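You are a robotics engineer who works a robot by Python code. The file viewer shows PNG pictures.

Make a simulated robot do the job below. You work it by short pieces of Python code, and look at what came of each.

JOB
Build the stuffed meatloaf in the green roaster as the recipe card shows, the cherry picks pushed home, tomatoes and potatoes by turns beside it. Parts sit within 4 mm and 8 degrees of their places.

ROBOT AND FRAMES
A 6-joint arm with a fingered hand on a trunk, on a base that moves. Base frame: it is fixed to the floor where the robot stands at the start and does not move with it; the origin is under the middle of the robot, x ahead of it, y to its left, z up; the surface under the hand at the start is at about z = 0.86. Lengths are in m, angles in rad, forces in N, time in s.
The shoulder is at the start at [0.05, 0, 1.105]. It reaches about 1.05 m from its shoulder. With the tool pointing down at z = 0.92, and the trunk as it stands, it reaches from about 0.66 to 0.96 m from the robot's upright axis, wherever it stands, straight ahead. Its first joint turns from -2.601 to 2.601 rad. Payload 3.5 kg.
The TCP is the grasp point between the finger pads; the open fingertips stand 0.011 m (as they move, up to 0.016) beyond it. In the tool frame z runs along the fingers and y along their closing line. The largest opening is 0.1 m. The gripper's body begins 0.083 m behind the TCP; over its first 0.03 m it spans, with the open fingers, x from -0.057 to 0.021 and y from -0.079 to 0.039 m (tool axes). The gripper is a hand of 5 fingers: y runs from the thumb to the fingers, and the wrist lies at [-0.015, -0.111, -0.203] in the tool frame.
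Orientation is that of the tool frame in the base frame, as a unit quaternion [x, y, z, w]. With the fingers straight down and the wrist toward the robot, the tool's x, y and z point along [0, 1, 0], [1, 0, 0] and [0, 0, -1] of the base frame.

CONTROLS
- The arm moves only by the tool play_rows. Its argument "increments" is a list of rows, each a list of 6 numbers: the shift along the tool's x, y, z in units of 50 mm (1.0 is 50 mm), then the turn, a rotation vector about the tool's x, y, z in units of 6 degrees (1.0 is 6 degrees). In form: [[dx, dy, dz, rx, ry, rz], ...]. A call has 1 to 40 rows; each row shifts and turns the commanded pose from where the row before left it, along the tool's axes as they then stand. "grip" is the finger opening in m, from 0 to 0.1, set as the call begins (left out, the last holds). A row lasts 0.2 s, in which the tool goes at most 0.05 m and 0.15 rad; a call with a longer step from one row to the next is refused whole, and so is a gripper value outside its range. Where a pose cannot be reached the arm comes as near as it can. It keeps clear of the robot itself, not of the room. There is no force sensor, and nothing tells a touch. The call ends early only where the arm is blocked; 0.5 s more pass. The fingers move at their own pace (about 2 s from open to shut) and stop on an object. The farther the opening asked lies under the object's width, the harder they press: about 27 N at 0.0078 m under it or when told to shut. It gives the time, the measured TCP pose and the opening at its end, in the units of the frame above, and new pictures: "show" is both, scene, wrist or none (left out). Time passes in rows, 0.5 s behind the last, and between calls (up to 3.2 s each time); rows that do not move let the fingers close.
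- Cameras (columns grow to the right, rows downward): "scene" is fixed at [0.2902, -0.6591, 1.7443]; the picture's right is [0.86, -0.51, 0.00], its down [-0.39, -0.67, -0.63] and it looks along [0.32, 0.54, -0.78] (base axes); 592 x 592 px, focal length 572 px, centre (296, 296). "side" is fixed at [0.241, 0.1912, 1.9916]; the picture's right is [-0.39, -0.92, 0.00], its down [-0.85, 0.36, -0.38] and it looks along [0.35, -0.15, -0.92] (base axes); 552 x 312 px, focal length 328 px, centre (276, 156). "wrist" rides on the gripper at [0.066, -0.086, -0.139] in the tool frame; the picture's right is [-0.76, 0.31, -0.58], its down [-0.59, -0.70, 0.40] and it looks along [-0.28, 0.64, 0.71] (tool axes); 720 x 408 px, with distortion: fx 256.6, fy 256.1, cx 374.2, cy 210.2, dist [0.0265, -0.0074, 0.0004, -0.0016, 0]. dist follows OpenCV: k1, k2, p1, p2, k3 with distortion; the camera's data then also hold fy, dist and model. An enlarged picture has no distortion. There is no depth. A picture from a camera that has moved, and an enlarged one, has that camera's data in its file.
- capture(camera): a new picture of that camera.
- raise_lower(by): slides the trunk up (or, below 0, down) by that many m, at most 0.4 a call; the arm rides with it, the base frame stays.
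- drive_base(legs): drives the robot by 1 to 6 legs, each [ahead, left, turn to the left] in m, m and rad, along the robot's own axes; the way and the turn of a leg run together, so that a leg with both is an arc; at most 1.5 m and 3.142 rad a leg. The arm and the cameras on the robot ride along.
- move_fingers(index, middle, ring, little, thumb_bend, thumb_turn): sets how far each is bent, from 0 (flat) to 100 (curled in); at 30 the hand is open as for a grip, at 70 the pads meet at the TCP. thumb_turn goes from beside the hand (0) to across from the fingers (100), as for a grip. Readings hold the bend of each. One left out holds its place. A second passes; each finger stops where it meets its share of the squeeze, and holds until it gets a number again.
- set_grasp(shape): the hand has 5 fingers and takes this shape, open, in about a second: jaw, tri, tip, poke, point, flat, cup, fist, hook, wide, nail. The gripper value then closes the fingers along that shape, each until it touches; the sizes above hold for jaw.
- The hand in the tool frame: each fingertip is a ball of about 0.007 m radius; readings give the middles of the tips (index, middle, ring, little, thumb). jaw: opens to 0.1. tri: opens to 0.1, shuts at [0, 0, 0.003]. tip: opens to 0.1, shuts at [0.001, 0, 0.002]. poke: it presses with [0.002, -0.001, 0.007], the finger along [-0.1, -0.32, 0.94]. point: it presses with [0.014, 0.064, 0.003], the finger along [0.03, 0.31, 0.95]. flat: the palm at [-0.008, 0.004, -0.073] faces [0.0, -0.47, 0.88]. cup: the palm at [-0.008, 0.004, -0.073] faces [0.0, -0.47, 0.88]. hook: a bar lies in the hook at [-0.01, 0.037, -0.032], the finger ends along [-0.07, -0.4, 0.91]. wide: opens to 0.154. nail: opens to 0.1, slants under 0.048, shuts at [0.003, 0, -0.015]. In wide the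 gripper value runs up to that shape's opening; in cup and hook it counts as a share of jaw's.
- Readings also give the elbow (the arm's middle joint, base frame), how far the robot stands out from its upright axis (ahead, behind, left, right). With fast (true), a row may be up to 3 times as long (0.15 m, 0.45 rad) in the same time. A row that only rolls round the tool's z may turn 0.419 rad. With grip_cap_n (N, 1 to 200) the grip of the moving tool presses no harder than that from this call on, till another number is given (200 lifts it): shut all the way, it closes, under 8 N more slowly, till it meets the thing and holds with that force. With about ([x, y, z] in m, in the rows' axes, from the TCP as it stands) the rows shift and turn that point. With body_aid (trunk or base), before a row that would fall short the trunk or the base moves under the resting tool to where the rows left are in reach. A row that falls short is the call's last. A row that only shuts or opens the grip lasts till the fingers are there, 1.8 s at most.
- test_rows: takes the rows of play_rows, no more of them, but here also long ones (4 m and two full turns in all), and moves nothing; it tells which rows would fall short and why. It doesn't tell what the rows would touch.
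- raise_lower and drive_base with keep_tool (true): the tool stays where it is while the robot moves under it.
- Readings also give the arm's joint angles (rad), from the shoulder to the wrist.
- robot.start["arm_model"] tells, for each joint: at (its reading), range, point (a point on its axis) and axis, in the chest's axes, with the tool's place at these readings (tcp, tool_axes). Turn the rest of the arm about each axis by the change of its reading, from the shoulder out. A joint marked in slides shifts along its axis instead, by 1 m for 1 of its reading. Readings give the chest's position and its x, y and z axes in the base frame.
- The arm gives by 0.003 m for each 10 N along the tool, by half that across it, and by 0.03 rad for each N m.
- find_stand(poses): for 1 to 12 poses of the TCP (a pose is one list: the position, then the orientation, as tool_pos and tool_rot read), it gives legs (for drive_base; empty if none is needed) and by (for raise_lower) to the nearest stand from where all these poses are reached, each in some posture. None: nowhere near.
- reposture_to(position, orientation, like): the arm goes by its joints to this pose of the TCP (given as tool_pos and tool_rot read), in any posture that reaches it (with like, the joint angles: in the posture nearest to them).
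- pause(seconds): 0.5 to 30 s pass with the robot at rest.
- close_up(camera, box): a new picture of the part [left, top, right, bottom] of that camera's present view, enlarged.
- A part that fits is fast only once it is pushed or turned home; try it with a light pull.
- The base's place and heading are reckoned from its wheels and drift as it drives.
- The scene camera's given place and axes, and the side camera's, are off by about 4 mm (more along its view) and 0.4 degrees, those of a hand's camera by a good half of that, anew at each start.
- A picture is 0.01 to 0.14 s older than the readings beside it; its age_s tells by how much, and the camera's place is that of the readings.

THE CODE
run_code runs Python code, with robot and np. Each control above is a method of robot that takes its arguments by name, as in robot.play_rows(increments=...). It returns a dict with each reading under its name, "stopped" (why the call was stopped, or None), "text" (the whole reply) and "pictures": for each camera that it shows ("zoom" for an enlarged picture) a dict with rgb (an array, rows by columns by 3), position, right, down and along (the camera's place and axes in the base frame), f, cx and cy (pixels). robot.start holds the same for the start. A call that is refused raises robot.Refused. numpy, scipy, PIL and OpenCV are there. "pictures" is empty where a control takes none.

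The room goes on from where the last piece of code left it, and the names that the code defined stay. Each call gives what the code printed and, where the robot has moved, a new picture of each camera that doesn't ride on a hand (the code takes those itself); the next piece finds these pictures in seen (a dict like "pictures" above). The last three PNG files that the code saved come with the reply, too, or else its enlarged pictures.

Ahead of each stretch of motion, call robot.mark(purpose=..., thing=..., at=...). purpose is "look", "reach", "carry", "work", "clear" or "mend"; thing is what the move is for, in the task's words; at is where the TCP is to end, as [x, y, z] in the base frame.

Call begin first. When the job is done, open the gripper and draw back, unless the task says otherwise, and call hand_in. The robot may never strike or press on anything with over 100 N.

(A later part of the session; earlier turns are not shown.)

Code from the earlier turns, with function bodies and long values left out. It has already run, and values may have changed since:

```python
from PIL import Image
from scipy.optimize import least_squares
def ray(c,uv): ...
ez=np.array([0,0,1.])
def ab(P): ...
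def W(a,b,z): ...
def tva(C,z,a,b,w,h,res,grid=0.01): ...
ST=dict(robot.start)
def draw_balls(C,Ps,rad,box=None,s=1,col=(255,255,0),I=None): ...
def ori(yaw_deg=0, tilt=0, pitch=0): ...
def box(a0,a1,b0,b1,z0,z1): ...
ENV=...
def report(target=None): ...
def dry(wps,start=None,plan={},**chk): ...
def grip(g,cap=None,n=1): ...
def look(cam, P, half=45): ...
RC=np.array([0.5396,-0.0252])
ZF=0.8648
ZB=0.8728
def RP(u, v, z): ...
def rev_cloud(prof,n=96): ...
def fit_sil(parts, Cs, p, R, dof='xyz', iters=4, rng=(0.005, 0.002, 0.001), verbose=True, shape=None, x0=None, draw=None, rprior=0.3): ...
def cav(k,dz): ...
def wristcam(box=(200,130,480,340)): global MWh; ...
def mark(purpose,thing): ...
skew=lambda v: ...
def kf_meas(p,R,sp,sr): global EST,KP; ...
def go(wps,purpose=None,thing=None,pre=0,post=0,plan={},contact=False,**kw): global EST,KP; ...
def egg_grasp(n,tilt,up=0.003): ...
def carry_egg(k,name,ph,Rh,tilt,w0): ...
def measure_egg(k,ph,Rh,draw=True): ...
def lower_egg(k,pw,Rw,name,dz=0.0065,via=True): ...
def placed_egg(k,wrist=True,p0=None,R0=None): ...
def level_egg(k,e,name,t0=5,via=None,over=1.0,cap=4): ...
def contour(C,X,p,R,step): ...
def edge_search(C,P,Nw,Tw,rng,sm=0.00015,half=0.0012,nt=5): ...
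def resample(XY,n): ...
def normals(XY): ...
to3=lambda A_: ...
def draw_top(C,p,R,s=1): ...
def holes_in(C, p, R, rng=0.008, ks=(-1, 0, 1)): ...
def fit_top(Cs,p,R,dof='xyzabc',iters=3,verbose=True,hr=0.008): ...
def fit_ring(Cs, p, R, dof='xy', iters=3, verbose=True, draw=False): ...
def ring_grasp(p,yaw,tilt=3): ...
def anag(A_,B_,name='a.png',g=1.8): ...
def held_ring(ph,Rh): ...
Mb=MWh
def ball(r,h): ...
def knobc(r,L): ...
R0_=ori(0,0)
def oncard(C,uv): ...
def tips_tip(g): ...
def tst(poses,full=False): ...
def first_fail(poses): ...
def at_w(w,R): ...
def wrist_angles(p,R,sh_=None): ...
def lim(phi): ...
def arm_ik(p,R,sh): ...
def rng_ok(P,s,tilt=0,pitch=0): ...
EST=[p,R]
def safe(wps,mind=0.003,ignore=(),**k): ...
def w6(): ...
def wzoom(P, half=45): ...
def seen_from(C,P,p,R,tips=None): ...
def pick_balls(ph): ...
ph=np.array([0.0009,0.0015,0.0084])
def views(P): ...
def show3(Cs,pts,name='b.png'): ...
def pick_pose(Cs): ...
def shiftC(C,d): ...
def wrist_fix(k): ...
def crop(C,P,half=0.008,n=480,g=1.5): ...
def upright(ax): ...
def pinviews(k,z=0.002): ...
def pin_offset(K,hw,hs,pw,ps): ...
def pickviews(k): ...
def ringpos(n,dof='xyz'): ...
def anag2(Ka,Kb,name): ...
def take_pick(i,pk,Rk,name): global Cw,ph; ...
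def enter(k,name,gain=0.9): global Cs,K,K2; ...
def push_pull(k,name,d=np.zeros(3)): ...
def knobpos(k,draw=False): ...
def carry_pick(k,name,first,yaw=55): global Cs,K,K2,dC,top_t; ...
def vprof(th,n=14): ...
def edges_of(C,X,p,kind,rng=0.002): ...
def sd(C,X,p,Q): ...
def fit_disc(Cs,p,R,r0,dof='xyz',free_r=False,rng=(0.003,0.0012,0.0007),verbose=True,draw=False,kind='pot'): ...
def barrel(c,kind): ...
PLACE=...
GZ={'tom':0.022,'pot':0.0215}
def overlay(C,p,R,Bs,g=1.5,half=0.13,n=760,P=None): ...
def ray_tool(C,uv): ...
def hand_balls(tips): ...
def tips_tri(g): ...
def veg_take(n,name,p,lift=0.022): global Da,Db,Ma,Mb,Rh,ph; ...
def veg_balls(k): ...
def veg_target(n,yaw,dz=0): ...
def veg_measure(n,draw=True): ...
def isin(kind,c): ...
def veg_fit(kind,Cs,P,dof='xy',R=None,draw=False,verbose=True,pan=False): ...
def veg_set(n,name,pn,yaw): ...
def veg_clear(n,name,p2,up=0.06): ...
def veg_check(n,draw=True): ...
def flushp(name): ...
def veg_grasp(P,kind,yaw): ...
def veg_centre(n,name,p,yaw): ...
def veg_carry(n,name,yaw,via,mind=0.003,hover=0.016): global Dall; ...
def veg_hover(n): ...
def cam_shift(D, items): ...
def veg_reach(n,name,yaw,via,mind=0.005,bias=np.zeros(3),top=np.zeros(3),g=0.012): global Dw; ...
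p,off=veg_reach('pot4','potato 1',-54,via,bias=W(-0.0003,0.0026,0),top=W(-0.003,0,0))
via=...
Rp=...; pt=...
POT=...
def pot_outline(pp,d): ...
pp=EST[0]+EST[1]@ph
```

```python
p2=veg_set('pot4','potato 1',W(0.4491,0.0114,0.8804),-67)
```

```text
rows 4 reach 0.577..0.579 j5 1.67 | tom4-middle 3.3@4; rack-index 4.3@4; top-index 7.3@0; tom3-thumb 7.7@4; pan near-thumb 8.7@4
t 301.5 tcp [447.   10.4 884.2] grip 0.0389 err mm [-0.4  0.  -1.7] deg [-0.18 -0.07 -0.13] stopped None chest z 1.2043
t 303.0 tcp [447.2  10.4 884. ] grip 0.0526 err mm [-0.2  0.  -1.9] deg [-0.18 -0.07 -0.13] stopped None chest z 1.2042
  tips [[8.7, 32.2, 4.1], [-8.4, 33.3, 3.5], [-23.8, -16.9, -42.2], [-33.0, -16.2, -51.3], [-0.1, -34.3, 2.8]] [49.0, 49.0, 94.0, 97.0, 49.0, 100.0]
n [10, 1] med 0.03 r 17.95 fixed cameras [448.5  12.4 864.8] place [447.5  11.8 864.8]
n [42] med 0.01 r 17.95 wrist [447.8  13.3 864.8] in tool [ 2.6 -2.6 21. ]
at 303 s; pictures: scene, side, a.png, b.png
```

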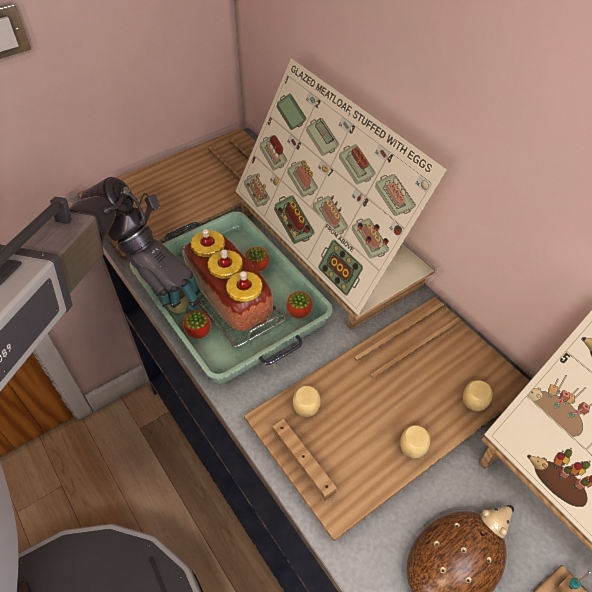

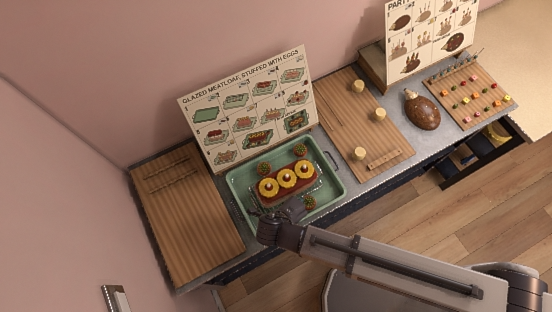

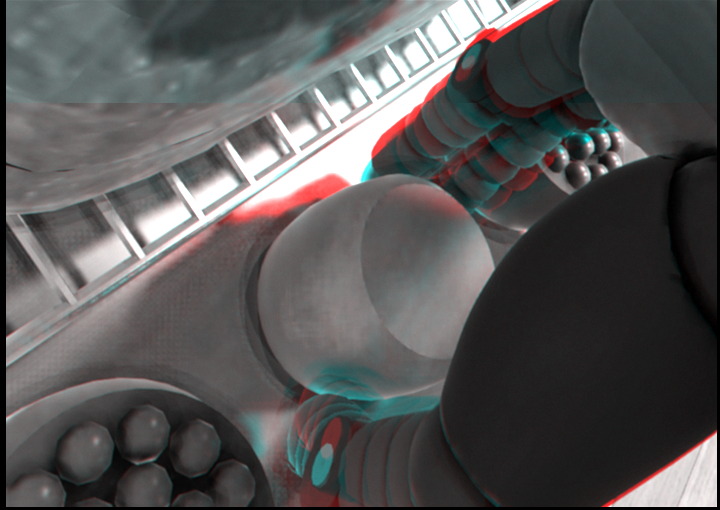

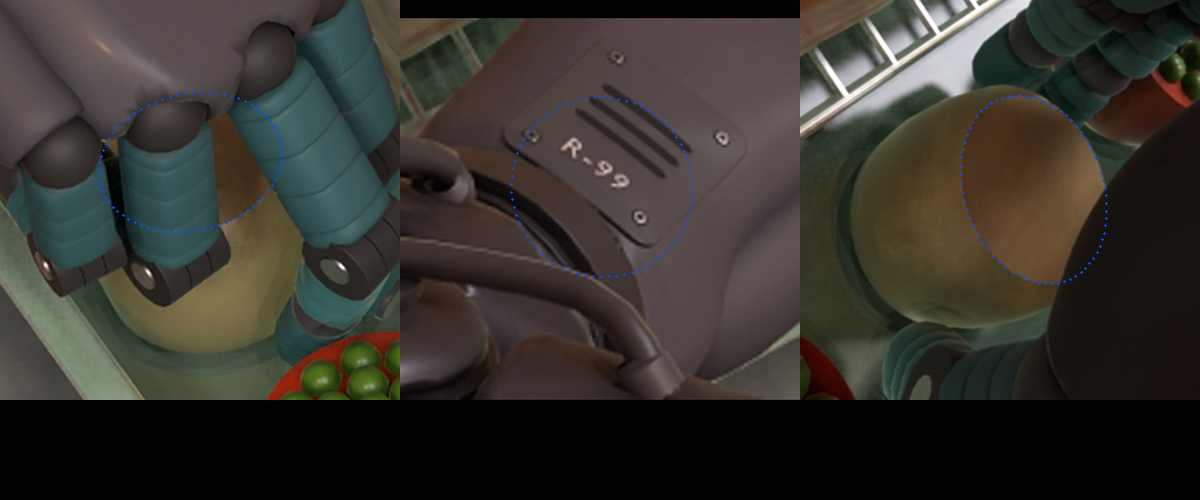

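```python
veg_clear('pot4','potato 1',p2)
via=[(W(0.447,-0.03,0.985),ori(-70,3),0.03),(W(0.47,-0.19,0.995),ori(-75,3),0.08),(W(0.60,-0.41,0.99),ori(-66,3),0.1)]
p,off=veg_reach('pot3','potato 2',-58,via,bias=W(0.0003,0.0018,0),top=W(-0.003,0.003,0))
veg_check('pot4'); veg_check('tom3',False); flushp('b.png')
```

```text
rows 5 reach 0.571..0.579 j5 1.73 | pot4-thumb 1.3@0; tom4-middle 3.6@0; rack-index 4.8@0; tom3-thumb 7.9@0
t 304.6 tcp [445.9  11.8 945. ] grip 0.0527 err mm [-0.8 -0.2 -0.9] deg [-0.18 -0.07 -0.13] stopped None chest z 1.2042
rows 21 reach 0.501..0.734 j5 1.77 | pot3-ring 5.3@21; boardR-thumb 10.0@21; stand2-middle 11.4@21; top-index 13.7@0; card2-palm 17.8@17; counter-thumb 22.8@21
t 309.2 tcp [ 759.9 -475.7  892.5] grip 0.0579 err mm [ 0.1 -1.7 -1.9] deg [ 0.17 -0.06 -0.08] stopped None chest z 1.2038
t 309.2 tcp [ 759.9 -475.7  892.5] grip 0.0579 err mm [ 0.1 -0.9 -1. ] deg [ 0.15 -0.06 -0.07] stopped None chest z 1.2038
n [53] med 0.04 r 17.95 [ 761.6 -473.1  872.8] off the wanted grasp, tool axes [ 1.4 -0.1 -1. ]
n [63, 69] med 0.10 r 17.95 pot4 [448.   11.9 864.8] off [0.4 0.2 0. ]
n [98, 62] med 0.12  tom3 [447.8  85.  864.8] off [ 0.5 -1.1  0. ]
at 309 s; pictures: scene, side, b.png
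```

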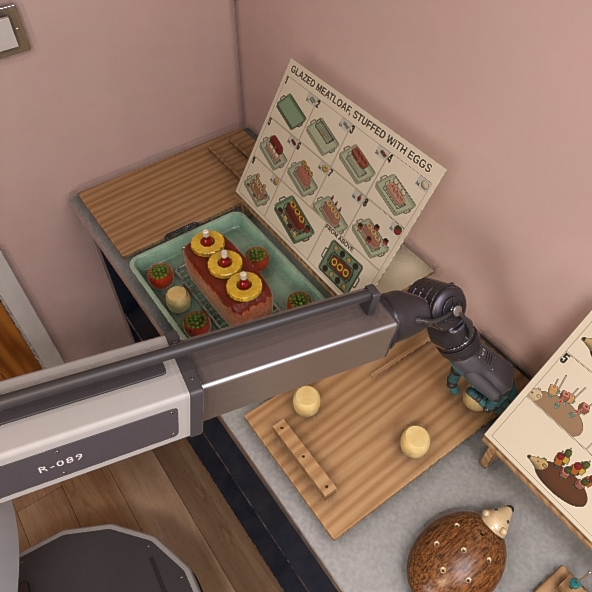

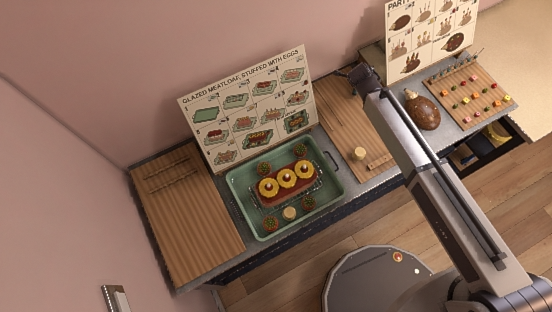

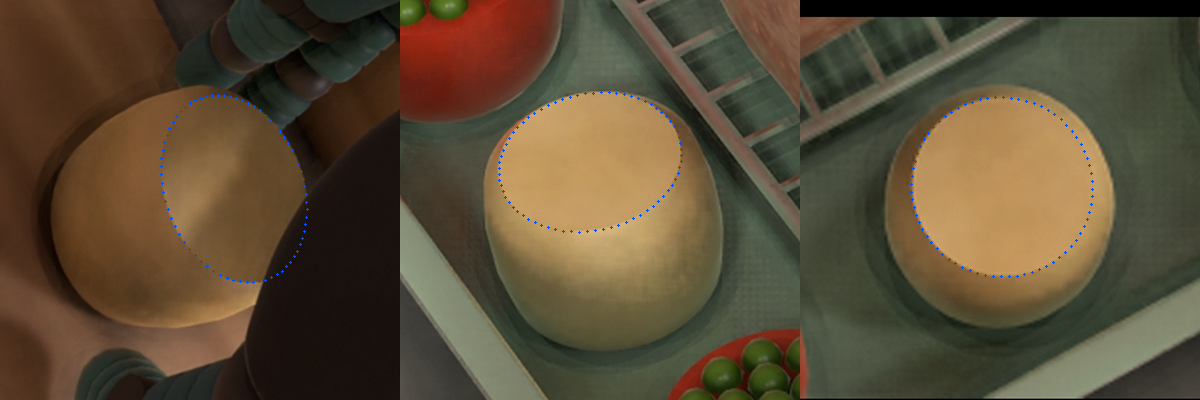

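```python
veg_take('pot3','potato 2',p)
via=[(W(0.742,-0.465,0.965),ori(-58,3),0.03),(W(0.585,-0.39,0.99),ori(-66,3),0.1),(W(0.468,-0.20,0.99),ori(-78,3),0.05)]
for yaw in (-73,-77,-82):
    pf,Rp=veg_target('pot3',yaw,0); pt=pf+ez*0.016
    dry([(pf,Rp)],start=(pt,Rp),tips=tips_tri(0.053),show=6)
    dry(via+[(pt+ez*0.062,Rp,0.035),(pt,Rp)],plan=dict(v0=0.008,vmax=0.04,dec=0.006,v1=0.002),extra=veg_balls('pot'),show=6);
```

```text
t 311.3 tcp [ 759.7 -475.2  893. ] grip 0.0378 err mm [-0.1 -0.4 -0.5] deg [ 0.15 -0.06 -0.07] stopped None chest z 1.2038
  tips [[8.6, 24.9, 4.5], [-7.7, 23.6, 3.5], [-22.8, -19.9, -53.0], [-32.0, -16.6, -62.6], [-1.0, -29.3, 1.7]] [55.0, 56.0, 100.0, 100.0, 54.0, 100.0]
n [55] med 0.04 r 17.95 foot in tool [ 3.6 -2.6 20.5]
t 312.6 tcp [ 759.5 -474.6  915.5] grip 0.0378 err mm [-0.3  0.2  0. ] deg [ 0.15 -0.06 -0.18] stopped None chest z 1.2038
[[8.6, 24.9, 4.5], [-8.8, 24.2, 3.3], [-23.1, -20.3, -54.8], [-31.7, -17.1, -63.3], [-0.4, -28.9, 2.7]]
n [55] med 0.04 r 17.95 foot in tool [ 3.7 -2.7 20.5]
rows 2 reach 0.501..0.505 j5 1.57 | pan right-middle 0.9@2; tom4-thumb 7.1@2; pan near-ring 8.0@2; pan floor-thumb 9.1@2; counter-thumb 13.9@2; rack-index 21.7@2
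rows 18 reach 0.493..0.732 j5 1.68 | pan near-held 10.9@18; pan right-middle 13.7@18; stand2-middle 14.9@0; pan floor-held 16.0@18; tom4-thumb 16.5@18; rack-held 16.9@18
rows 2 reach 0.509..0.512 j5 1.61 | pan right-middle 0.9@2; tom4-thumb 5.8@2; pan near-ring 7.8@2; pan floor-thumb 9.1@2; counter-thumb 13.9@2; pick2-camera 22.3@2
rows 18 reach 0.497..0.732 j5 1.70 | pan near-held 10.6@18; pan right-middle 13.8@18; stand2-middle 14.9@0; tom4-thumb 15.5@18; pan floor-held 16.0@18; rack-held 16.8@18
rows 2 reach 0.518..0.521 j5 1.66 | pan right-middle 1.0@2; tom4-thumb 4.6@2; pan near-ring 7.6@2; pan floor-thumb 9.1@2; counter-thumb 13.9@2; pick2-camera 17.7@2
rows 18 reach 0.498..0.732 j5 1.74 | pan near-held 10.5@18; pan right-middle 14.1@18; tom4-thumb 14.4@18; stand2-middle 14.9@0; pan floor-held 16.0@18; rack-held 16.7@18
at 313 s; pictures: scene, side, a.png
```

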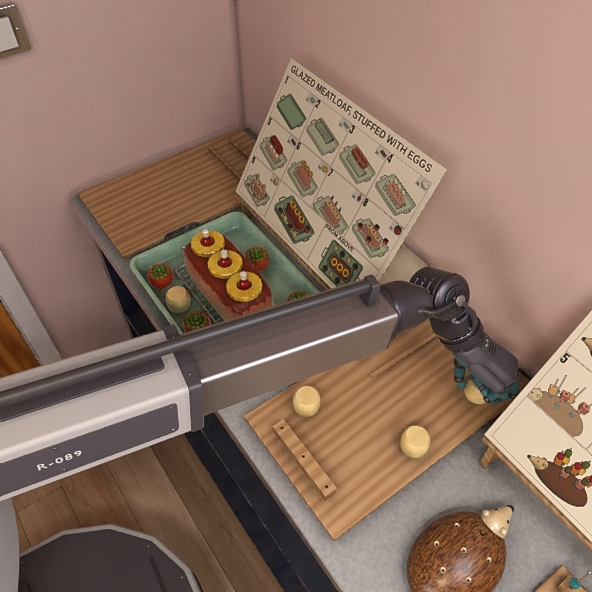

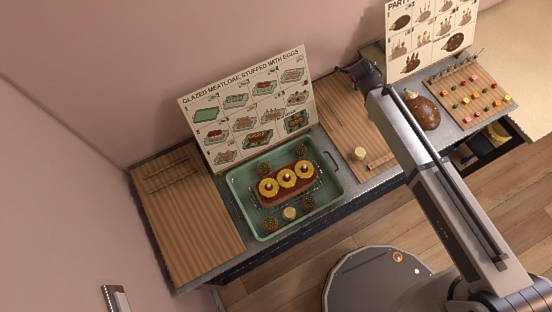

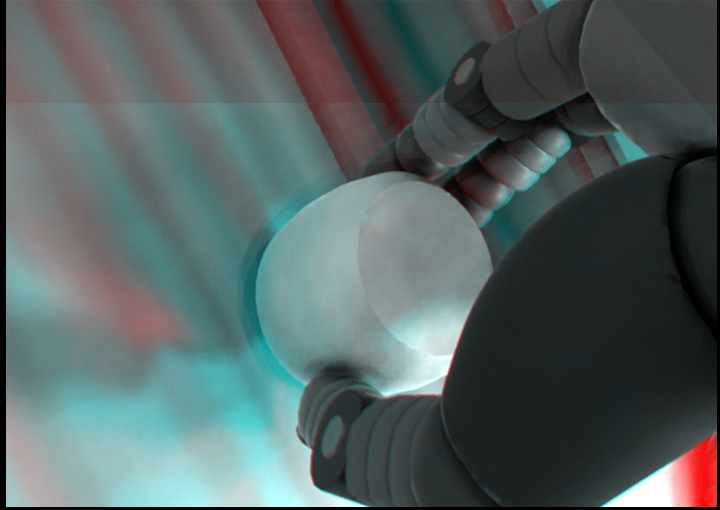

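```python
p0,R0=EST; Pl=p0+R0@np.array([-0.009,0.03,-0.025]); Cz=look('scene',Pl,24); Kz=crop(Cz,Pl,0.045,900,1.7)
Bs,nm=hand_balls(ST['fingertips']); m=[i for i,n in enumerate(nm) if n=='middle']
print((Bs[m]*1000).round(1).tolist())
draw_balls(Kz,p0+Bs[m,:3]@R0.T,Bs[m,3]).save('a.png')
Pr=RP(-0.092,-0.168,0.9008); Cd=look('side',Pr,18)
Image.fromarray(tva(Cd,0.9008,*ab(Pr)[:2],0.05,0.05,0.0001)).save('b.png')
```

```text
[[-11.0, 28.0, -72.0, 10.0], [-10.7, 32.7, -62.7, 9.8], [-10.5, 37.4, -53.4, 9.5], [-10.2, 42.1, -44.1, 9.2], [-9.9, 46.8, -34.8, 9.0], [-9.9, 46.8, -34.8, 9.0], [-9.7, 42.3, -27.2, 8.6], [-9.5, 37.8, -19.6, 8.2], [-9.3, 33.2, -11.9, 7.8], [-9.0, 28.7, -4.3, 7.4], [-8.8, 24.2, 3.3, 7.0]]
at 313 s; pictures: a.png, b.png
```

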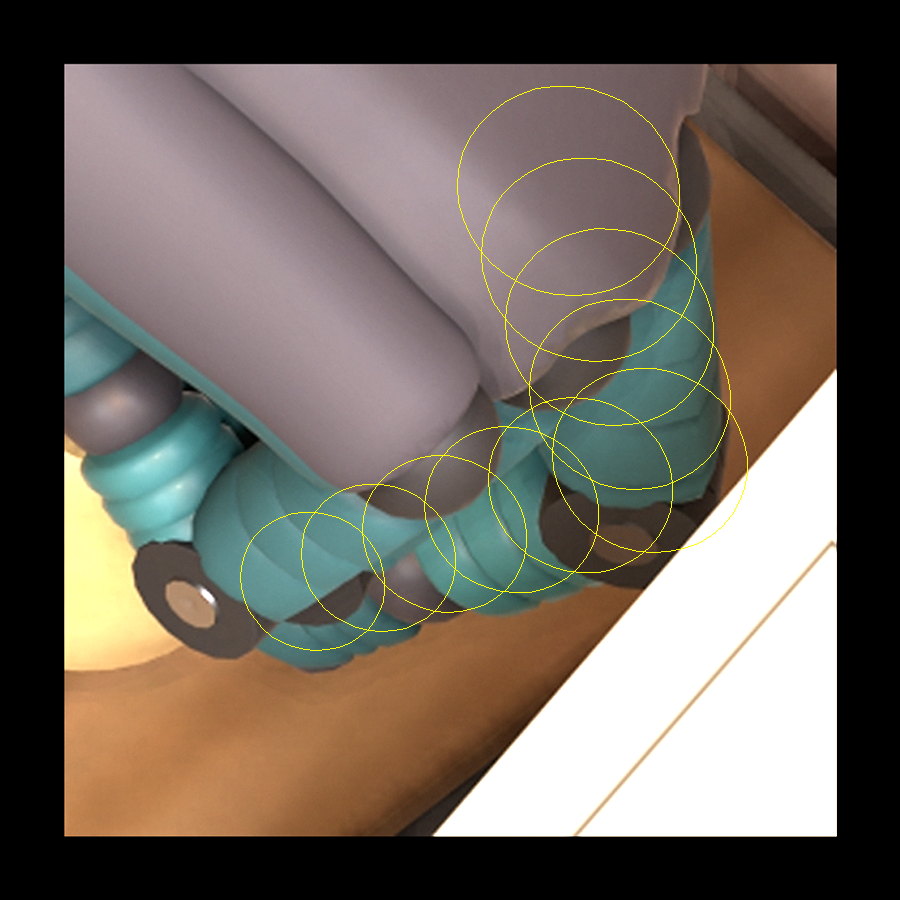

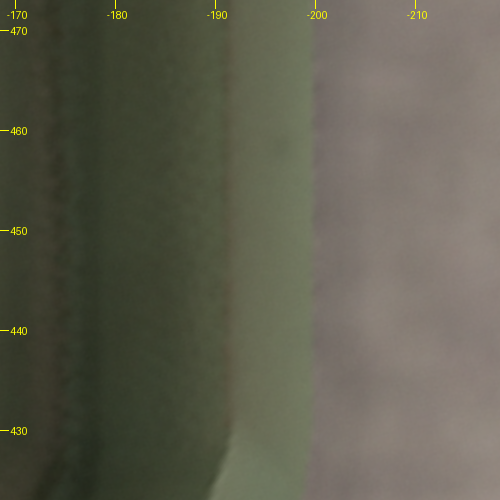

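```python
f=ENV['pan right']; print([c.cell_contents for c in f.__closure__])
ENV['pan right']=box(0.404,0.675,-0.226,-0.1916,0.86,0.9008)
pw,pf=veg_carry('pot3','potato 2',-76,via)
```

```text
[0.404, 0.675, -0.226, -0.191, 0.86, 0.9]
final: rows 2 reach 0.507..0.510 j5 1.60 | pan right-middle 0.8@2; tom4-thumb 6.1@2; pan near-ring 7.8@2; pan floor-thumb 9.1@2; counter-thumb 13.9@2
Traceback (most recent call last):
  File "code161", line 3, in <module>
    pw,pf=veg_carry('pot3','potato 2',-76,via)
          ~~~~~~~~~^^^^^^^^^^^^^^^^^^^^^^^^^^^
  File "code140", line 4, in veg_carry
    print('final:',end=' '); lst,*_=dry([(pf,Rp)],start=(pt,Rp),tips=tips_tri(GW[k]+0.007),show=5); assert lst[0][1][0]>0.002
                                                                                                           ^^^^^^^^^^^^^^^^^^
AssertionError
at 313 s; pictures: none, as the robot has not moved
```

```python
REL={'tom':0.058,'pot':0.0505}
def veg_carry(n,name,yaw,via,mind=0.003,hover=0.016):
    k=n[:3]; pf,Rp=veg_target(n,yaw,0); pt=pf+ez*hover
    print('final:',end=' '); lst,*_=dry([(pf,Rp)],start=(pt,Rp),tips=tips_tri(REL[k]),show=5); assert lst[0][1][0]>0.0015
    wps=via+[(pt+ez*0.062,Rp,0.035),(pt,Rp)]; pl=dict(v0=0.008,vmax=0.04,dec=0.006,v1=0.002)
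    safe(wps,mind,plan=pl,extra=veg_balls(k),show=7)
    go(wps,'carry',name,plan=pl); report(tuple(EST))
    Db=wristcam((240,170,480,340)); anag(Mb,MWh,'a.png')
    return veg_hover(n)
pw,pf=veg_carry('pot3','potato 2',-76,via)
```

```text
final: rows 2 reach 0.507..0.510 j5 1.60 | pan right-middle 1.3@2; tom4-thumb 6.8@2; pan near-ring 7.8@2; pan floor-thumb 9.1@2; counter-thumb 13.9@2
Traceback (most recent call last):
  File "code162", line 10, in <module>
    pw,pf=veg_carry('pot3','potato 2',-76,via)
          ~~~~~~~~~^^^^^^^^^^^^^^^^^^^^^^^^^^^
  File "code162", line 4, in veg_carry
    print('final:',end=' '); lst,*_=dry([(pf,Rp)],start=(pt,Rp),tips=tips_tri(REL[k]),show=5); assert lst[0][1][0]>0.0015
                                                                                                      ^^^^^^^^^^^^^^^^^^^
AssertionError
at 313 s; pictures: none, as the robot has not moved
```

```python
p0,R0=EST
def on_x(C,uv,x):
    o=R0.T@(C['position']-p0); d=R0.T@ray(C,np.array(uv,float)); return (o+d*(x-o[0])/d[0])*1000
for x in (-0.016,-0.018): print('PIP',on_x(Kz,(625,543),x).round(1))
print('DIP',on_x(Kz,(432,578),-0.0093).round(1),'tip',on_x(Kz,(315,598),-0.0088).round(1), ST['fingertips'][1])
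print('little PIP',on_x(Kz,(193,603),-0.05).round(1))
Dw=wristcam((380,150,500,270)); Kw=crop(Dw,p0+R0@np.array([0.009,0.035,-0.018]),0.04,800,2.2)
m=[i for i,n in enumerate(nm) if n=='index']; draw_balls(Kw,p0+Bs[m,:3]@R0.T,Bs[m,3]).save('a.png'); print((Bs[m]*1000).round(1).tolist())
```

```text
PIP [-16.   47.1 -28.7]
PIP [-18.   46.6 -31.3]
DIP [-9.3 34.2 -4.3] tip [-8.8 25.2  5.9] [-0.0088, 0.0242, 0.0033]
little PIP [-50.    6.8 -42.3]
[[8.0, 26.0, -70.0, 10.0], [8.1, 29.5, -61.0, 9.8], [8.1, 33.0, -52.0, 9.5], [8.2, 36.5, -43.0, 9.2], [8.3, 40.0, -34.0, 9.0], [8.3, 40.0, -34.0, 9.0], [8.4, 37.0, -26.3, 8.6], [8.4, 34.0, -18.6, 8.2], [8.5, 31.0, -10.9, 7.8], [8.5, 27.9, -3.2, 7.4], [8.6, 24.9, 4.5, 7.0]]
at 313 s; pictures: a.png
```

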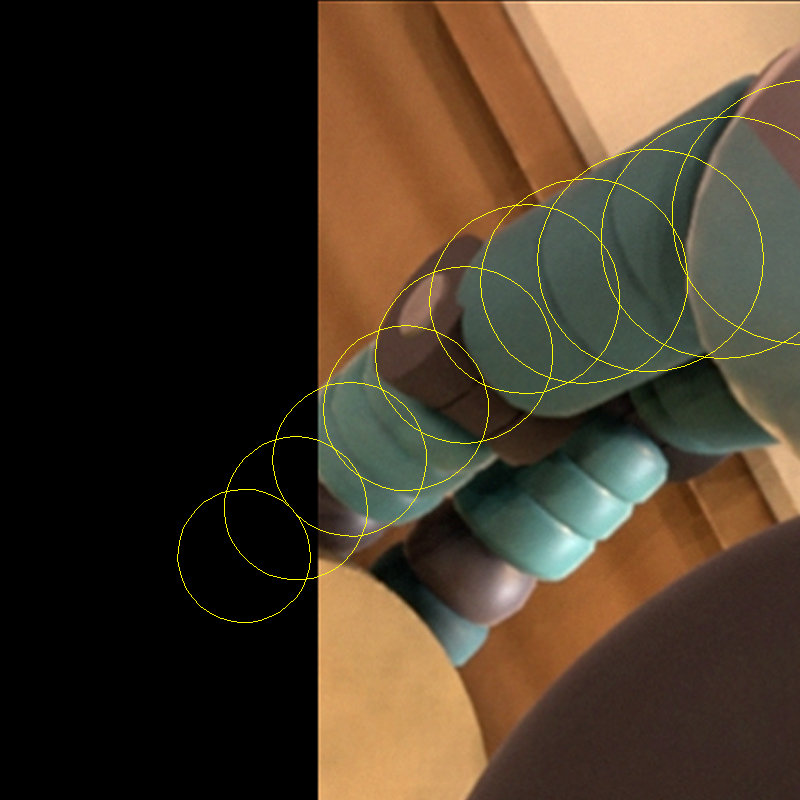

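```python
print('index PIP',on_x(Kw,(422,303),0.0155).round(1),on_x(Kw,(422,303),0.017).round(1))
_hb2=hand_balls; _FC={}
def finger(kn,L,tip):
    key=(tuple(np.round(tip,4)),L[0])
    if key not in _FC:
        def pts(x):
            a=np.array([x[0],x[0]-x[1],x[0]-1.3*x[1]]); return np.array(kn[1:])+np.vstack([[0,0],np.cumsum(np.c_[np.sin(a),np.cos(a)]*np.array(L)[:,None],0)])
        s=least_squares(lambda x:(pts(x)[-1]-tip[1:])*1000,[0.4,0.9]); _FC[key]=np.c_[np.linspace(kn[0],tip[0],4),pts(s.x)]
    return _FC[key]
def hand_balls(tips):
    Bs,nm=_hb2(tips); tp=np.array(tips); E=[];N=[]; drop=[]
    for i,name,kn,L in ((0,'index',[0.008,0.026,-0.070],[0.043,0.0255,0.013]),(1,'middle',[-0.011,0.028,-0.072],[0.046,0.0274,0.0132])):
        if tp[i][1]<0: continue
        J=finger(kn,L,tp[i]); drop.append(name)
        for a,b,r0,r1,n in ((J[0],J[1],0.0105,0.009,6),(J[1],J[2],0.0085,0.0075,9),(J[2],J[3],0.0075,0.007,4)):
            for t in np.linspace(0,1,n): E.append(np.r_[a*(1-t)+b*t,r0*(1-t)+r1*t]); N.append(name)
    keep=[i for i,n in enumerate(nm) if n not in drop]; return np.vstack([Bs[keep],E]),[nm[i] for i in keep]+N
print((finger([0.008,0.026,-0.070],[0.043,0.0255,0.013],np.array(ST['fingertips'][0]))*1000).round(1).tolist())
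print((finger([-0.011,0.028,-0.072],[0.046,0.0274,0.0132],np.array(ST['fingertips'][1]))*1000).round(1).tolist())
def pan_rim(Q):
    # the wall as a ring round a rounded rectangle (inner edge 126 x 166.5, corner radius 16), 9 mm thick
    u=np.abs(Q[:,0]-RC[0])-0.110; v=np.abs(Q[:,1]-RC[1])-0.1505; s=np.hypot(np.maximum(u,0),np.maximum(v,0))+np.minimum(np.maximum(u,v),0)-0.016
    dr=np.abs(s-0.0045)-0.0045; dz=Q[:,2]-0.9008; return np.hypot(np.maximum(dr,0),np.maximum(dz,0))+np.minimum(np.maximum(dr,dz),0)
ENV['rim']=pan_rim
for yaw in (-76,-85,-92,-98,-103,-108):
    pf,Rp=veg_target('pot3',yaw,0); pt=pf+ez*0.08
    print(yaw,end=' '); dry([(pf,Rp)],start=(pt,Rp),tips=tips_tri(0.0505),show=5,skip=('pan right','pan near','pan floor','counter'))
```

```text
index PIP [ 15.5  36.8 -28.3] [ 17.   33.3 -31.4]
[[8.0, 26.0, -70.0], [8.2, 41.6, -29.9], [8.4, 32.2, -6.2], [8.6, 24.9, 4.5]]
[[-11.0, 28.0, -72.0], [-10.3, 46.8, -30.0], [-9.5, 33.5, -6.0], [-8.8, 24.2, 3.3]]
-76 rows 5 reach 0.498..0.510 j5 1.71 | rim-middle -1.1@5; tom4-thumb 6.8@5; rack-index 22.5@5; pick2-camera 23.5@5; top-palm 24.1@5
-85 rows 5 reach 0.515..0.526 j5 1.79 | rim-middle -0.7@5; tom4-thumb 4.9@5; pick2-camera 15.9@5; top-palm 26.1@5; rack-index 27.2@5
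-92 rows 5 reach 0.527..0.538 j5 1.85 | rim-middle 0.4@5; tom4-thumb 4.4@5; pick2-camera 15.0@5; rack-thumb 24.4@5; pick3-camera 25.1@5
-98 rows 5 reach 0.537..0.548 j5 1.90 | rim-middle 1.8@5; tom4-thumb 4.7@5; pick2-camera 17.7@5; pick3-camera 18.0@5; rack-thumb 21.2@5
-103 rows 5 reach 0.545..0.556 j5 1.94 | rim-index 2.0@5; tom4-thumb 5.5@5; pick3-camera 13.5@5; rack-thumb 18.6@5; top-thumb 19.5@5
-108 rows 5 reach 0.552..0.563 j5 1.98 | rim-middle 0.7@5; tom4-thumb 6.8@5; pick3-camera 10.9@5; rack-thumb 16.1@5; top-thumb 16.3@5
at 313 s; pictures: none, as the robot has not moved
```

```python
for k in ('pan right','pan near','pan left','pan far'): ENV.pop(k)
ENV['panhandleR']=box(0.49,0.59,-0.228,-0.2,0.86,0.9); ENV['panhandleL']=box(0.49,0.59,0.15,0.178,0.86,0.9)
via=[(W(0.742,-0.465,0.965),ori(-58,3),0.03),(W(0.585,-0.39,0.985),ori(-72,3),0.1),(W(0.468,-0.20,0.98),ori(-94,3),0.05)]
pw,pf=veg_carry('pot3','potato 2',-102,via)
```

```text
final: rows 2 reach 0.551..0.554 j5 1.83 | rim-index 1.9@2; tom4-thumb 5.3@2; pan floor-thumb 9.1@2; counter-thumb 13.9@2; pick3-camera 14.3@2
rows 18 reach 0.528..0.732 j5 1.91 | rim-middle 9.1@18; tom4-thumb 13.6@18; stand2-middle 14.0@0; pan floor-held 16.0@18; rack-held 16.9@18; card2-palm 17.7@1; top-held 19.8@14
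t 316.8 tcp [ 445.3 -139.2  902.3] grip 0.0379 err mm [ 0.6 -0.1  0.8] deg [-0.14  0.24  0.19] stopped None chest z 1.2037
t 316.8 tcp [ 445.3 -139.2  902.3] grip 0.0379 err mm [ 0.3 -0.1  0.5] deg [-0.14  0.22  0.18] stopped None chest z 1.2037
n [61] med 0.24 ring3 [1.9  0.7  0.28]
n [47] med 0.03 r 17.95 wrist [ 448.9 -136.8  881.2] with the ring [ 447.  -137.5  880.9]
n [7, 10] med 0.08 r 17.95 fixed cameras [ 447.3 -136.5  880.9] place [ 447.9 -136.9  864.8]
at 317 s; pictures: scene, side, a.png, b.png
```

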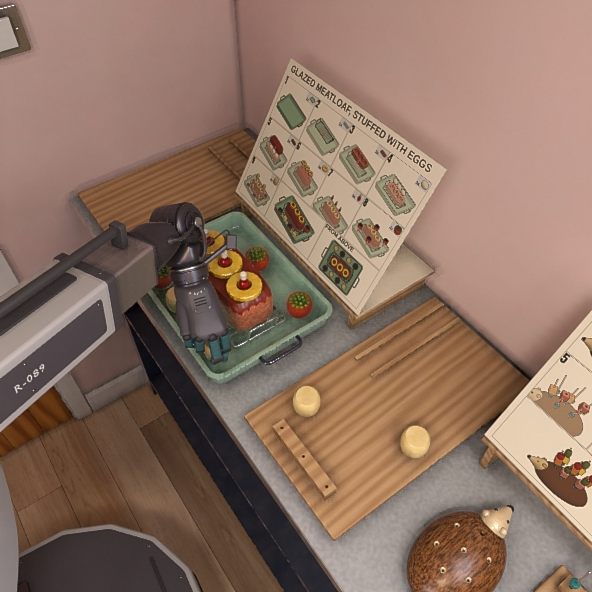

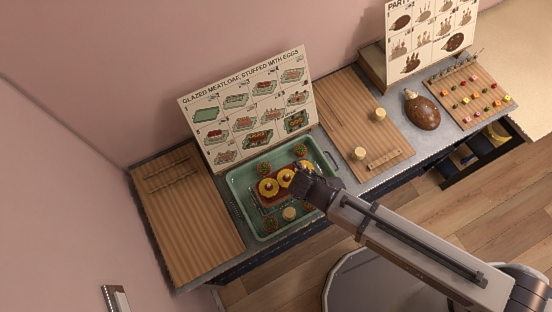

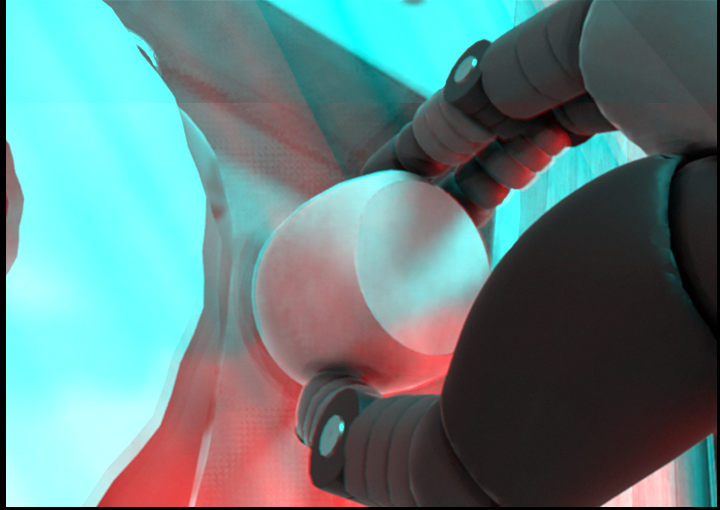

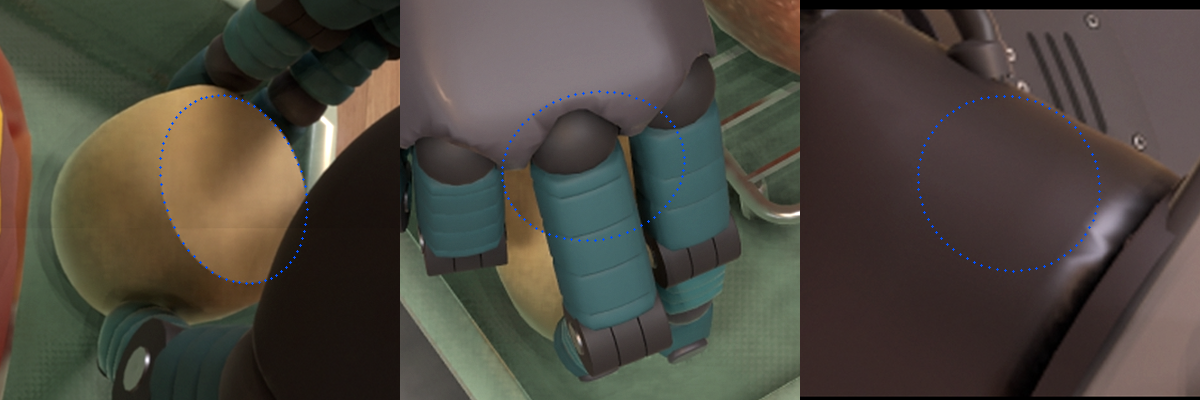

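```python
def veg_set(n,name,pn,yaw):
    k=n[:3]; tg=RP(*PLACE[n],ZF); d=tg-pn; p0,R0=EST; dh=d*[1,1,0]*0.85
    wps=[(p0+dh+ez*d[2]*0.45,R0,0.003),(p0+dh+ez*(d[2]-0.0001),R0)]; pl=dict(vmax=0.007,v0=0.003,v1=0.001,dec=0.002)
    dry(wps,plan=pl,tips=tips_tri(REL[k]),show=5)
    go(wps,'carry',name,plan=pl,contact=True)
    D1=wristcam((240,170,480,340)); M1=MWh
    mark('clear',name); grip(REL[k])
    D2=wristcam((240,170,480,340)); anag(M1,MWh,'a.png')
    p,R=veg_fit(k,[look('scene',tg+ez*0.02,30),look('side',tg+ez*0.02,20)],tg,'xy',draw=True,pan=True); print('fixed cameras',(ab(p)*1000).round(1),'place',(ab(tg)*1000).round(1))
    p2,R=veg_fit(k,[D2],tg,'xy',draw=True,pan=True); print('wrist',(ab(p2)*1000).round(1),'in tool',(EST[1].T@(p2-EST[0])*1000).round(1))
    flushp('b.png'); ENV[n]=barrel(tg,k); return p2
p2=veg_set('pot3','potato 2',W(0.4471,-0.1374-0.0006,0.8809),-102)
```

```text
rows 4 reach 0.550..0.554 j5 1.83 | rim-index 2.8@4; tom4-thumb 4.7@4; pan floor-thumb 9.3@4; counter-thumb 14.1@4; pick3-camera 14.8@4
t 318.1 tcp [ 445.8 -137.3  885.3] grip 0.0381 err mm [ 0.2  0.9 -0.3] deg [-0.15  0.11  0.3 ] stopped None chest z 1.2038
t 319.6 tcp [ 445.8 -137.2  885.4] grip 0.0514 err mm [ 0.2  1.  -0.2] deg [-0.04  0.09  0.3 ] stopped None chest z 1.2037
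  tips [[7.9, 32.6, 3.3], [-7.6, 31.2, 2.6], [-23.0, -16.2, -43.0], [-33.5, -16.0, -50.6], [0.2, -34.0, 2.3]] [50.0, 50.0, 95.0, 97.0, 49.0, 100.0]
n [6, 10] med 0.03 r 17.95 fixed cameras [ 448.4 -135.   864.8] place [ 447.9 -136.9  864.8]
n [48] med 0.04 r 17.95 wrist [ 449.5 -135.7  864.8] in tool [ 4.4 -3.3 20.6]
at 320 s; pictures: scene, side, a.png, b.png
```

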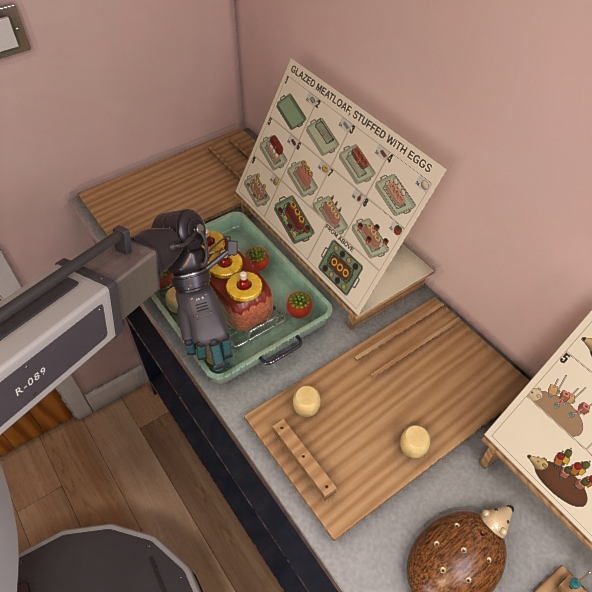

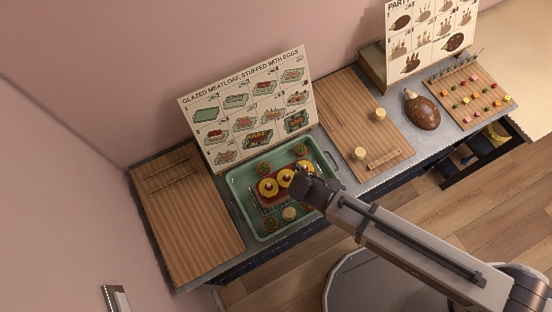

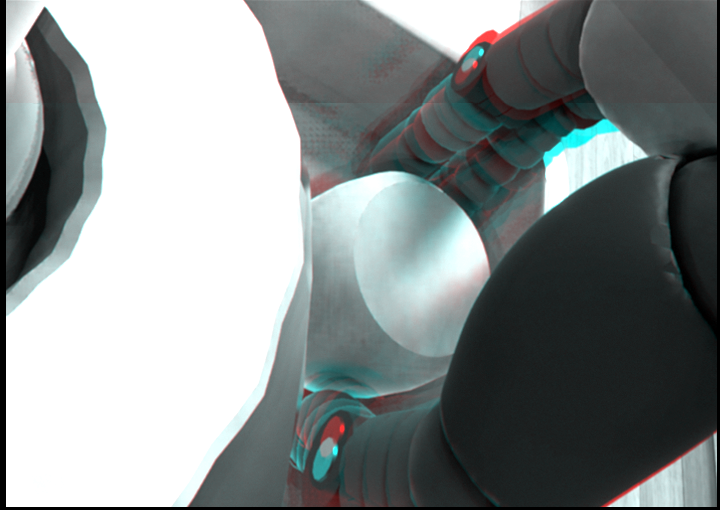

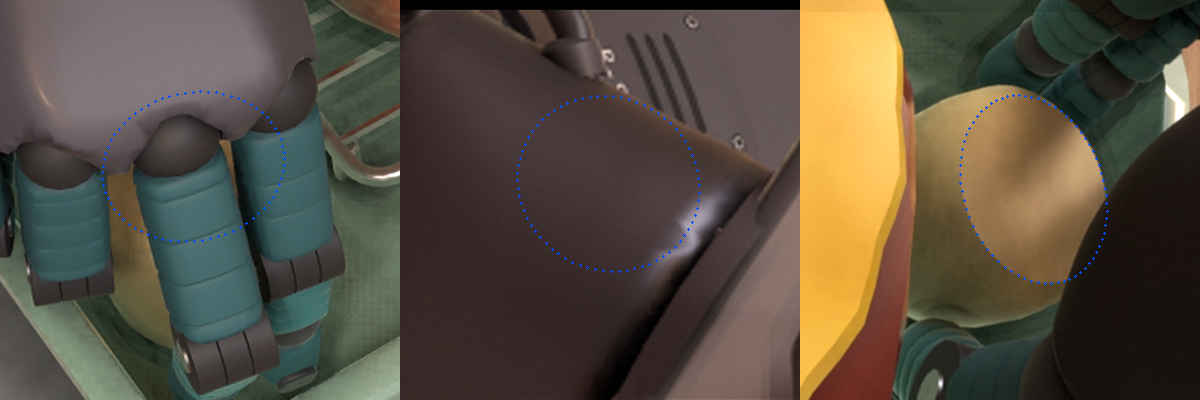

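```python
veg_clear('pot3','potato 2',p2)
for n in ('pot2','pot1'):
    for pitch in (0,4,7):
        for yaw in (108,114,120):
            R=ori(yaw,3,pitch); mid=RP(*PLACE[n],ZF+0.018); P=mid-R@np.array([0.0025,-0.0024,0.0033])
            print(n,pitch,yaw,end=' '); dry([(P,R)],start=(P+ez*0.08,R),tips=tips_tri(0.0505),show=5,skip=('pan floor','counter'))
```

```text
rows 5 reach 0.546..0.554 j5 1.90 | pot3-thumb 0.7@0; rim-index 2.6@0; tom4-thumb 4.1@0; pan floor-thumb 10.0@0
t 321.6 tcp [ 445.6 -133.6  944.1] grip 0.0506 err mm [-0.5  2.4 -1.5] deg [-0.04  0.09  0.3 ] stopped None chest z 1.2037
pot2 0 108 rows 5 reach 0.739..0.747 j5 1.83 | rim-middle -0.5@5; stand-little 4.2@5; card-little 7.5@5; tom1-thumb 9.2@5; rack-index 21.0@5
pot2 0 114 rows 5 reach 0.750..0.758 j5 1.84 | rim-middle 0.2@5; stand-little 5.6@5; card-little 8.9@5; tom1-thumb 11.6@5; rack-index 17.7@5
pot2 0 120 rows 5 reach 0.761..0.769 j5 1.84 | rim-middle 1.3@5; stand-little 7.3@5; card-little 10.6@5; rack-index 14.4@5; tom1-thumb 14.4@5
pot2 4 108 rows 5 reach 0.739..0.748 j5 1.82 | rim-middle 2.0@5; stand-little 3.3@5; card-little 6.6@5; tom1-thumb 7.2@5; rack-index 21.2@5
pot2 4 114 rows 5 reach 0.752..0.760 j5 1.83 | rim-middle 2.5@5; stand-little 4.4@5; card-little 7.7@5; tom1-thumb 9.9@5; rack-index 18.0@5
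pot2 4 120 rows 5 reach 0.764..0.773 j5 1.84 | rim-middle 3.6@5; stand-little 5.9@5; card-little 9.2@5; tom1-thumb 13.1@5; rack-index 14.8@5
pot2 7 108 rows 5 reach 0.740..0.749 j5 1.81 | stand-little 2.6@5; rim-middle 3.6@5; tom1-thumb 5.6@5; card-little 5.9@5; top-palm 21.3@5
pot2 7 114 rows 5 reach 0.753..0.763 j5 1.83 | stand-little 3.5@5; rim-middle 4.1@5; card-little 6.8@5; tom1-thumb 8.5@5; rack-index 18.4@5
pot2 7 120 rows 5 reach 0.767..0.776 j5 1.84 | rim-thumb 2.4@5; stand-little 4.8@5; card-little 8.1@5; tom1-thumb 11.9@5; rack-index 15.2@5
pot1 0 108 rows 5 reach 0.701..0.710 j5 1.83 | tom1-middle -2.3@5; stand-little 3.9@5; card-little 7.2@5; rim-ring 8.5@5; tom2-thumb 9.1@5
pot1 0 114 rows 5 reach 0.712..0.721 j5 1.83 | tom1-middle -1.1@5; stand-little 5.2@5; rack-index 6.0@5; bottom-index 7.9@5; top-index 7.9@2
pot1 0 120 rows 5 reach 0.723..0.731 j5 1.82 | tom1-middle 1.0@5; rack-index 3.2@5; top-index 3.8@2; bottom-index 3.9@5; rim-thumb 5.0@5
pot1 4 108 rows 5 reach 0.705..0.714 j5 1.83 | tom1-middle -0.3@5; stand-little 3.0@5; card-little 6.3@5; tom2-thumb 7.0@5; rim-ring 8.0@5
pot1 4 114 rows 5 reach 0.717..0.726 j5 1.84 | tom1-middle 0.6@5; stand-little 4.1@5; rack-index 6.8@5; rim-thumb 6.9@5; card-little 7.4@5
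pot1 4 120 rows 5 reach 0.729..0.738 j5 1.84 | tom1-middle 2.4@5; rim-thumb 3.4@5; rack-index 4.2@5; top-index 4.9@3; stand-little 5.6@5
pot1 7 108 rows 5 reach 0.707..0.717 j5 1.84 | tom1-middle 1.0@5; stand-little 2.3@5; tom2-thumb 5.4@5; card-little 5.6@5; rim-ring 7.6@5
pot1 7 114 rows 5 reach 0.721..0.730 j5 1.85 | tom1-middle 1.8@5; stand-little 3.2@5; rim-thumb 5.7@5; card-little 6.5@5; rack-index 7.6@5
pot1 7 120 rows 5 reach 0.733..0.743 j5 1.85 | rim-thumb 2.1@5; tom1-middle 3.5@5; stand-little 4.5@5; rack-index 5.3@5; top-index 5.8@3
at 322 s; pictures: scene, side
```

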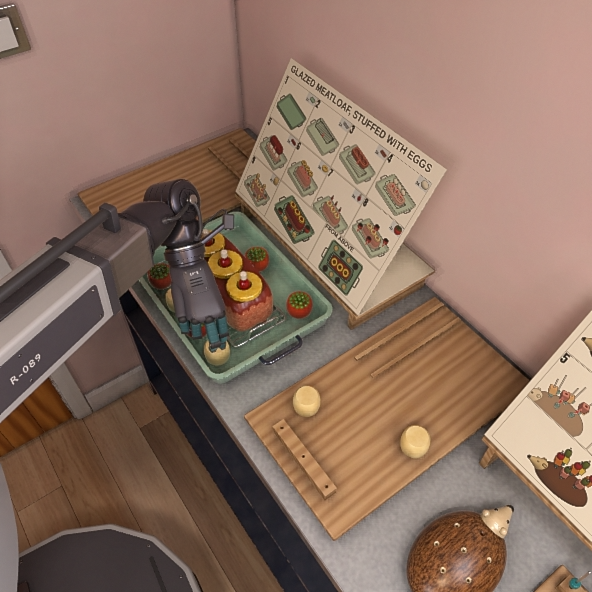

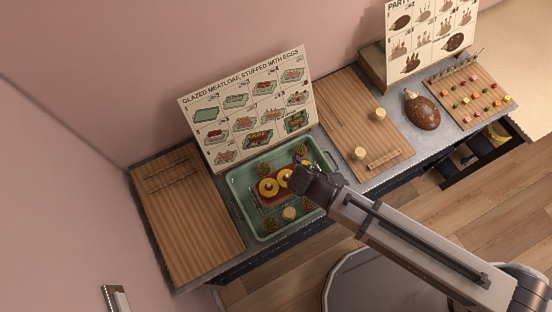

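```python
PITCH=4; GZ['pot']=0.025
def veg_grasp(P,kind,yaw):
    R=ori(yaw,3,PITCH); return P*[1,1,0]+ez*(ZB+GZ[kind])+R[:,1]*0.0002-R[:,0]*0.001,R
def veg_target(n,yaw,dz=0):
    u,v=PLACE[n]; R=ori(yaw,3,PITCH); return RP(u,v,ZF+dz)-R@ph,R
for n,yaw in (('pot2',118),('pot1',117)):
    R=ori(yaw,3,PITCH); P=RP(*PLACE[n],ZF+0.0217)-R@np.array([0.0025,-0.0024,0.0033]); print(n,end=' '); dry([(P,R)],start=(P+ez*0.08,R),tips=tips_tri(0.0505),show=5,skip=('pan floor','counter'))
via=[(W(0.468,-0.19,0.98),ori(-95,3),0.04),(W(0.575,-0.33,0.99),ori(-48,3,1),0.08),(W(0.615,-0.44,0.985),ori(10,3,3),0.04)]
p,off=veg_reach('pot2','potato 3',28,via,bias=W(0.0005,0.0,0))
for n in ('pot3','tom4'): veg_check(n)
flushp('b.png')
```

```text
pot2 rows 5 reach 0.760..0.768 j5 1.84 | rim-middle 4.2@5; stand-little 6.4@5; card-little 9.8@5; tom1-thumb 13.2@5; rack-index 17.1@5
pot1 rows 5 reach 0.723..0.731 j5 1.84 | tom1-middle 2.5@5; stand-little 5.8@5; rim-thumb 6.0@5; top-index 6.8@3; rack-index 7.6@5
rows 24 reach 0.505..0.604 j5 1.90 | pot2-thumb 3.9@24; boardR-thumb 11.0@24; top-thumb 18.7@2; counter-thumb 23.8@24; tom4-thumb 32.7@0; pot3-index 35.3@0
t 327.3 tcp [ 615.9 -474.9  900. ] grip 0.0575 err mm [-1.6  1.1  2.1] deg [-0.26 -0.15 -0.31] stopped None chest z 1.2034
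t 327.3 tcp [ 615.9 -474.9  900. ] grip 0.0575 err mm [-1.   0.7  1.3] deg [-0.24 -0.15 -0.3 ] stopped None chest z 1.2034
n [54] med 0.08 r 17.95 [ 615.7 -475.5  872.8] off the wanted grasp, tool axes [-0.3 -0.8  0.8]
n [72, 65] med 0.09 r 17.95 pot3 [ 448.3 -135.7  864.8] off [0.5 1.2 0. ]
n [95, 76] med 0.17  tom4 [447.5 -63.  864.8] off [-0.2 -0.4  0. ]
at 327 s; pictures: scene, side
```

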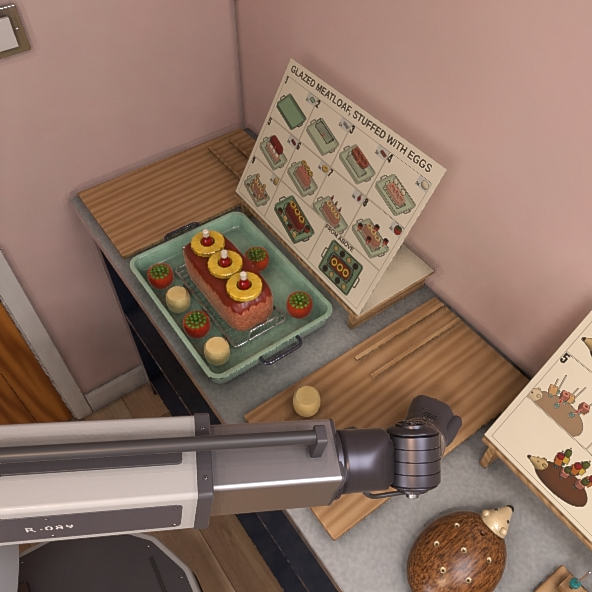

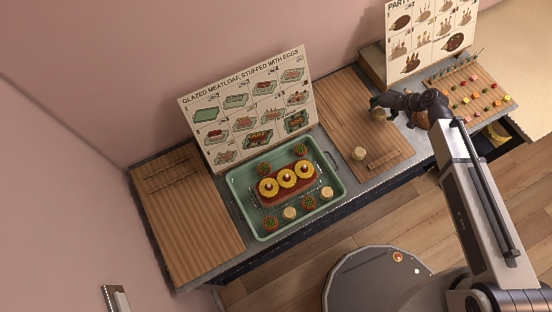

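```python
veg_take('pot2','potato 3',p)
pf,Rp=veg_target('pot2',118,0); pt=pf+ez*0.016
via=[(W(0.616,-0.45,0.965),ori(35,3,4),0.04),(W(0.618,-0.22,0.98),ori(92,3,4),0.1),(W(0.627,0.04,0.98),ori(116,3,4),0.04)]
dry([(pf,Rp)],start=(pt,Rp),tips=tips_tri(0.0505),show=6)
dry(via+[(pt+ez*0.062,Rp,0.035),(pt,Rp)],plan=dict(v0=0.008,vmax=0.04,dec=0.006,v1=0.002),extra=veg_balls('pot'),show=8);
```

```text
t 328.6 tcp [ 615.9 -475.1  899.9] grip 0.0400 err mm [-0.9  0.5  1.2] deg [-0.24 -0.15 -0.3 ] stopped None chest z 1.2034
  tips [[9.4, 26.2, 2.7], [-9.4, 24.4, 3.4], [-23.2, -18.4, -46.0], [-31.9, -17.1, -55.2], [0.0, -28.5, 2.1]] [55.0, 56.0, 97.0, 100.0, 53.0, 100.0]
n [53] med 0.04 r 17.95 foot in tool [ 2.1 -3.4 25.6]
t 329.9 tcp [ 617.5 -473.7  920.1] grip 0.0388 err mm [ 0.6  1.9 -0.6] deg [-0.24 -0.15 -0.3 ] stopped None chest z 1.2034
[[9.4, 25.1, 4.2], [-7.8, 24.6, 3.4], [-22.7, -20.1, -55.5], [-32.2, -18.0, -63.0], [-0.6, -29.6, 3.1]]
n [51] med 0.03 r 17.95 foot in tool [ 1.8 -4.4 25.6]
rows 2 reach 0.764..0.766 j5 1.74 | rim-middle 4.8@2; stand-little 8.3@2; card-little 11.7@2; pan floor-thumb 12.1@2; tom1-thumb 12.3@2; rack-index 16.2@2
rows 22 reach 0.594..0.764 j5 1.86 | rim-held 11.3@22; pan floor-held 16.0@22; rack-held 17.2@22; top-held 17.4@12; stand-little 18.9@22; card-little 19.6@22; bottom-held 20.0@20; tom1-thumb 20.4@22
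at 330 s; pictures: scene, side, a.png
```

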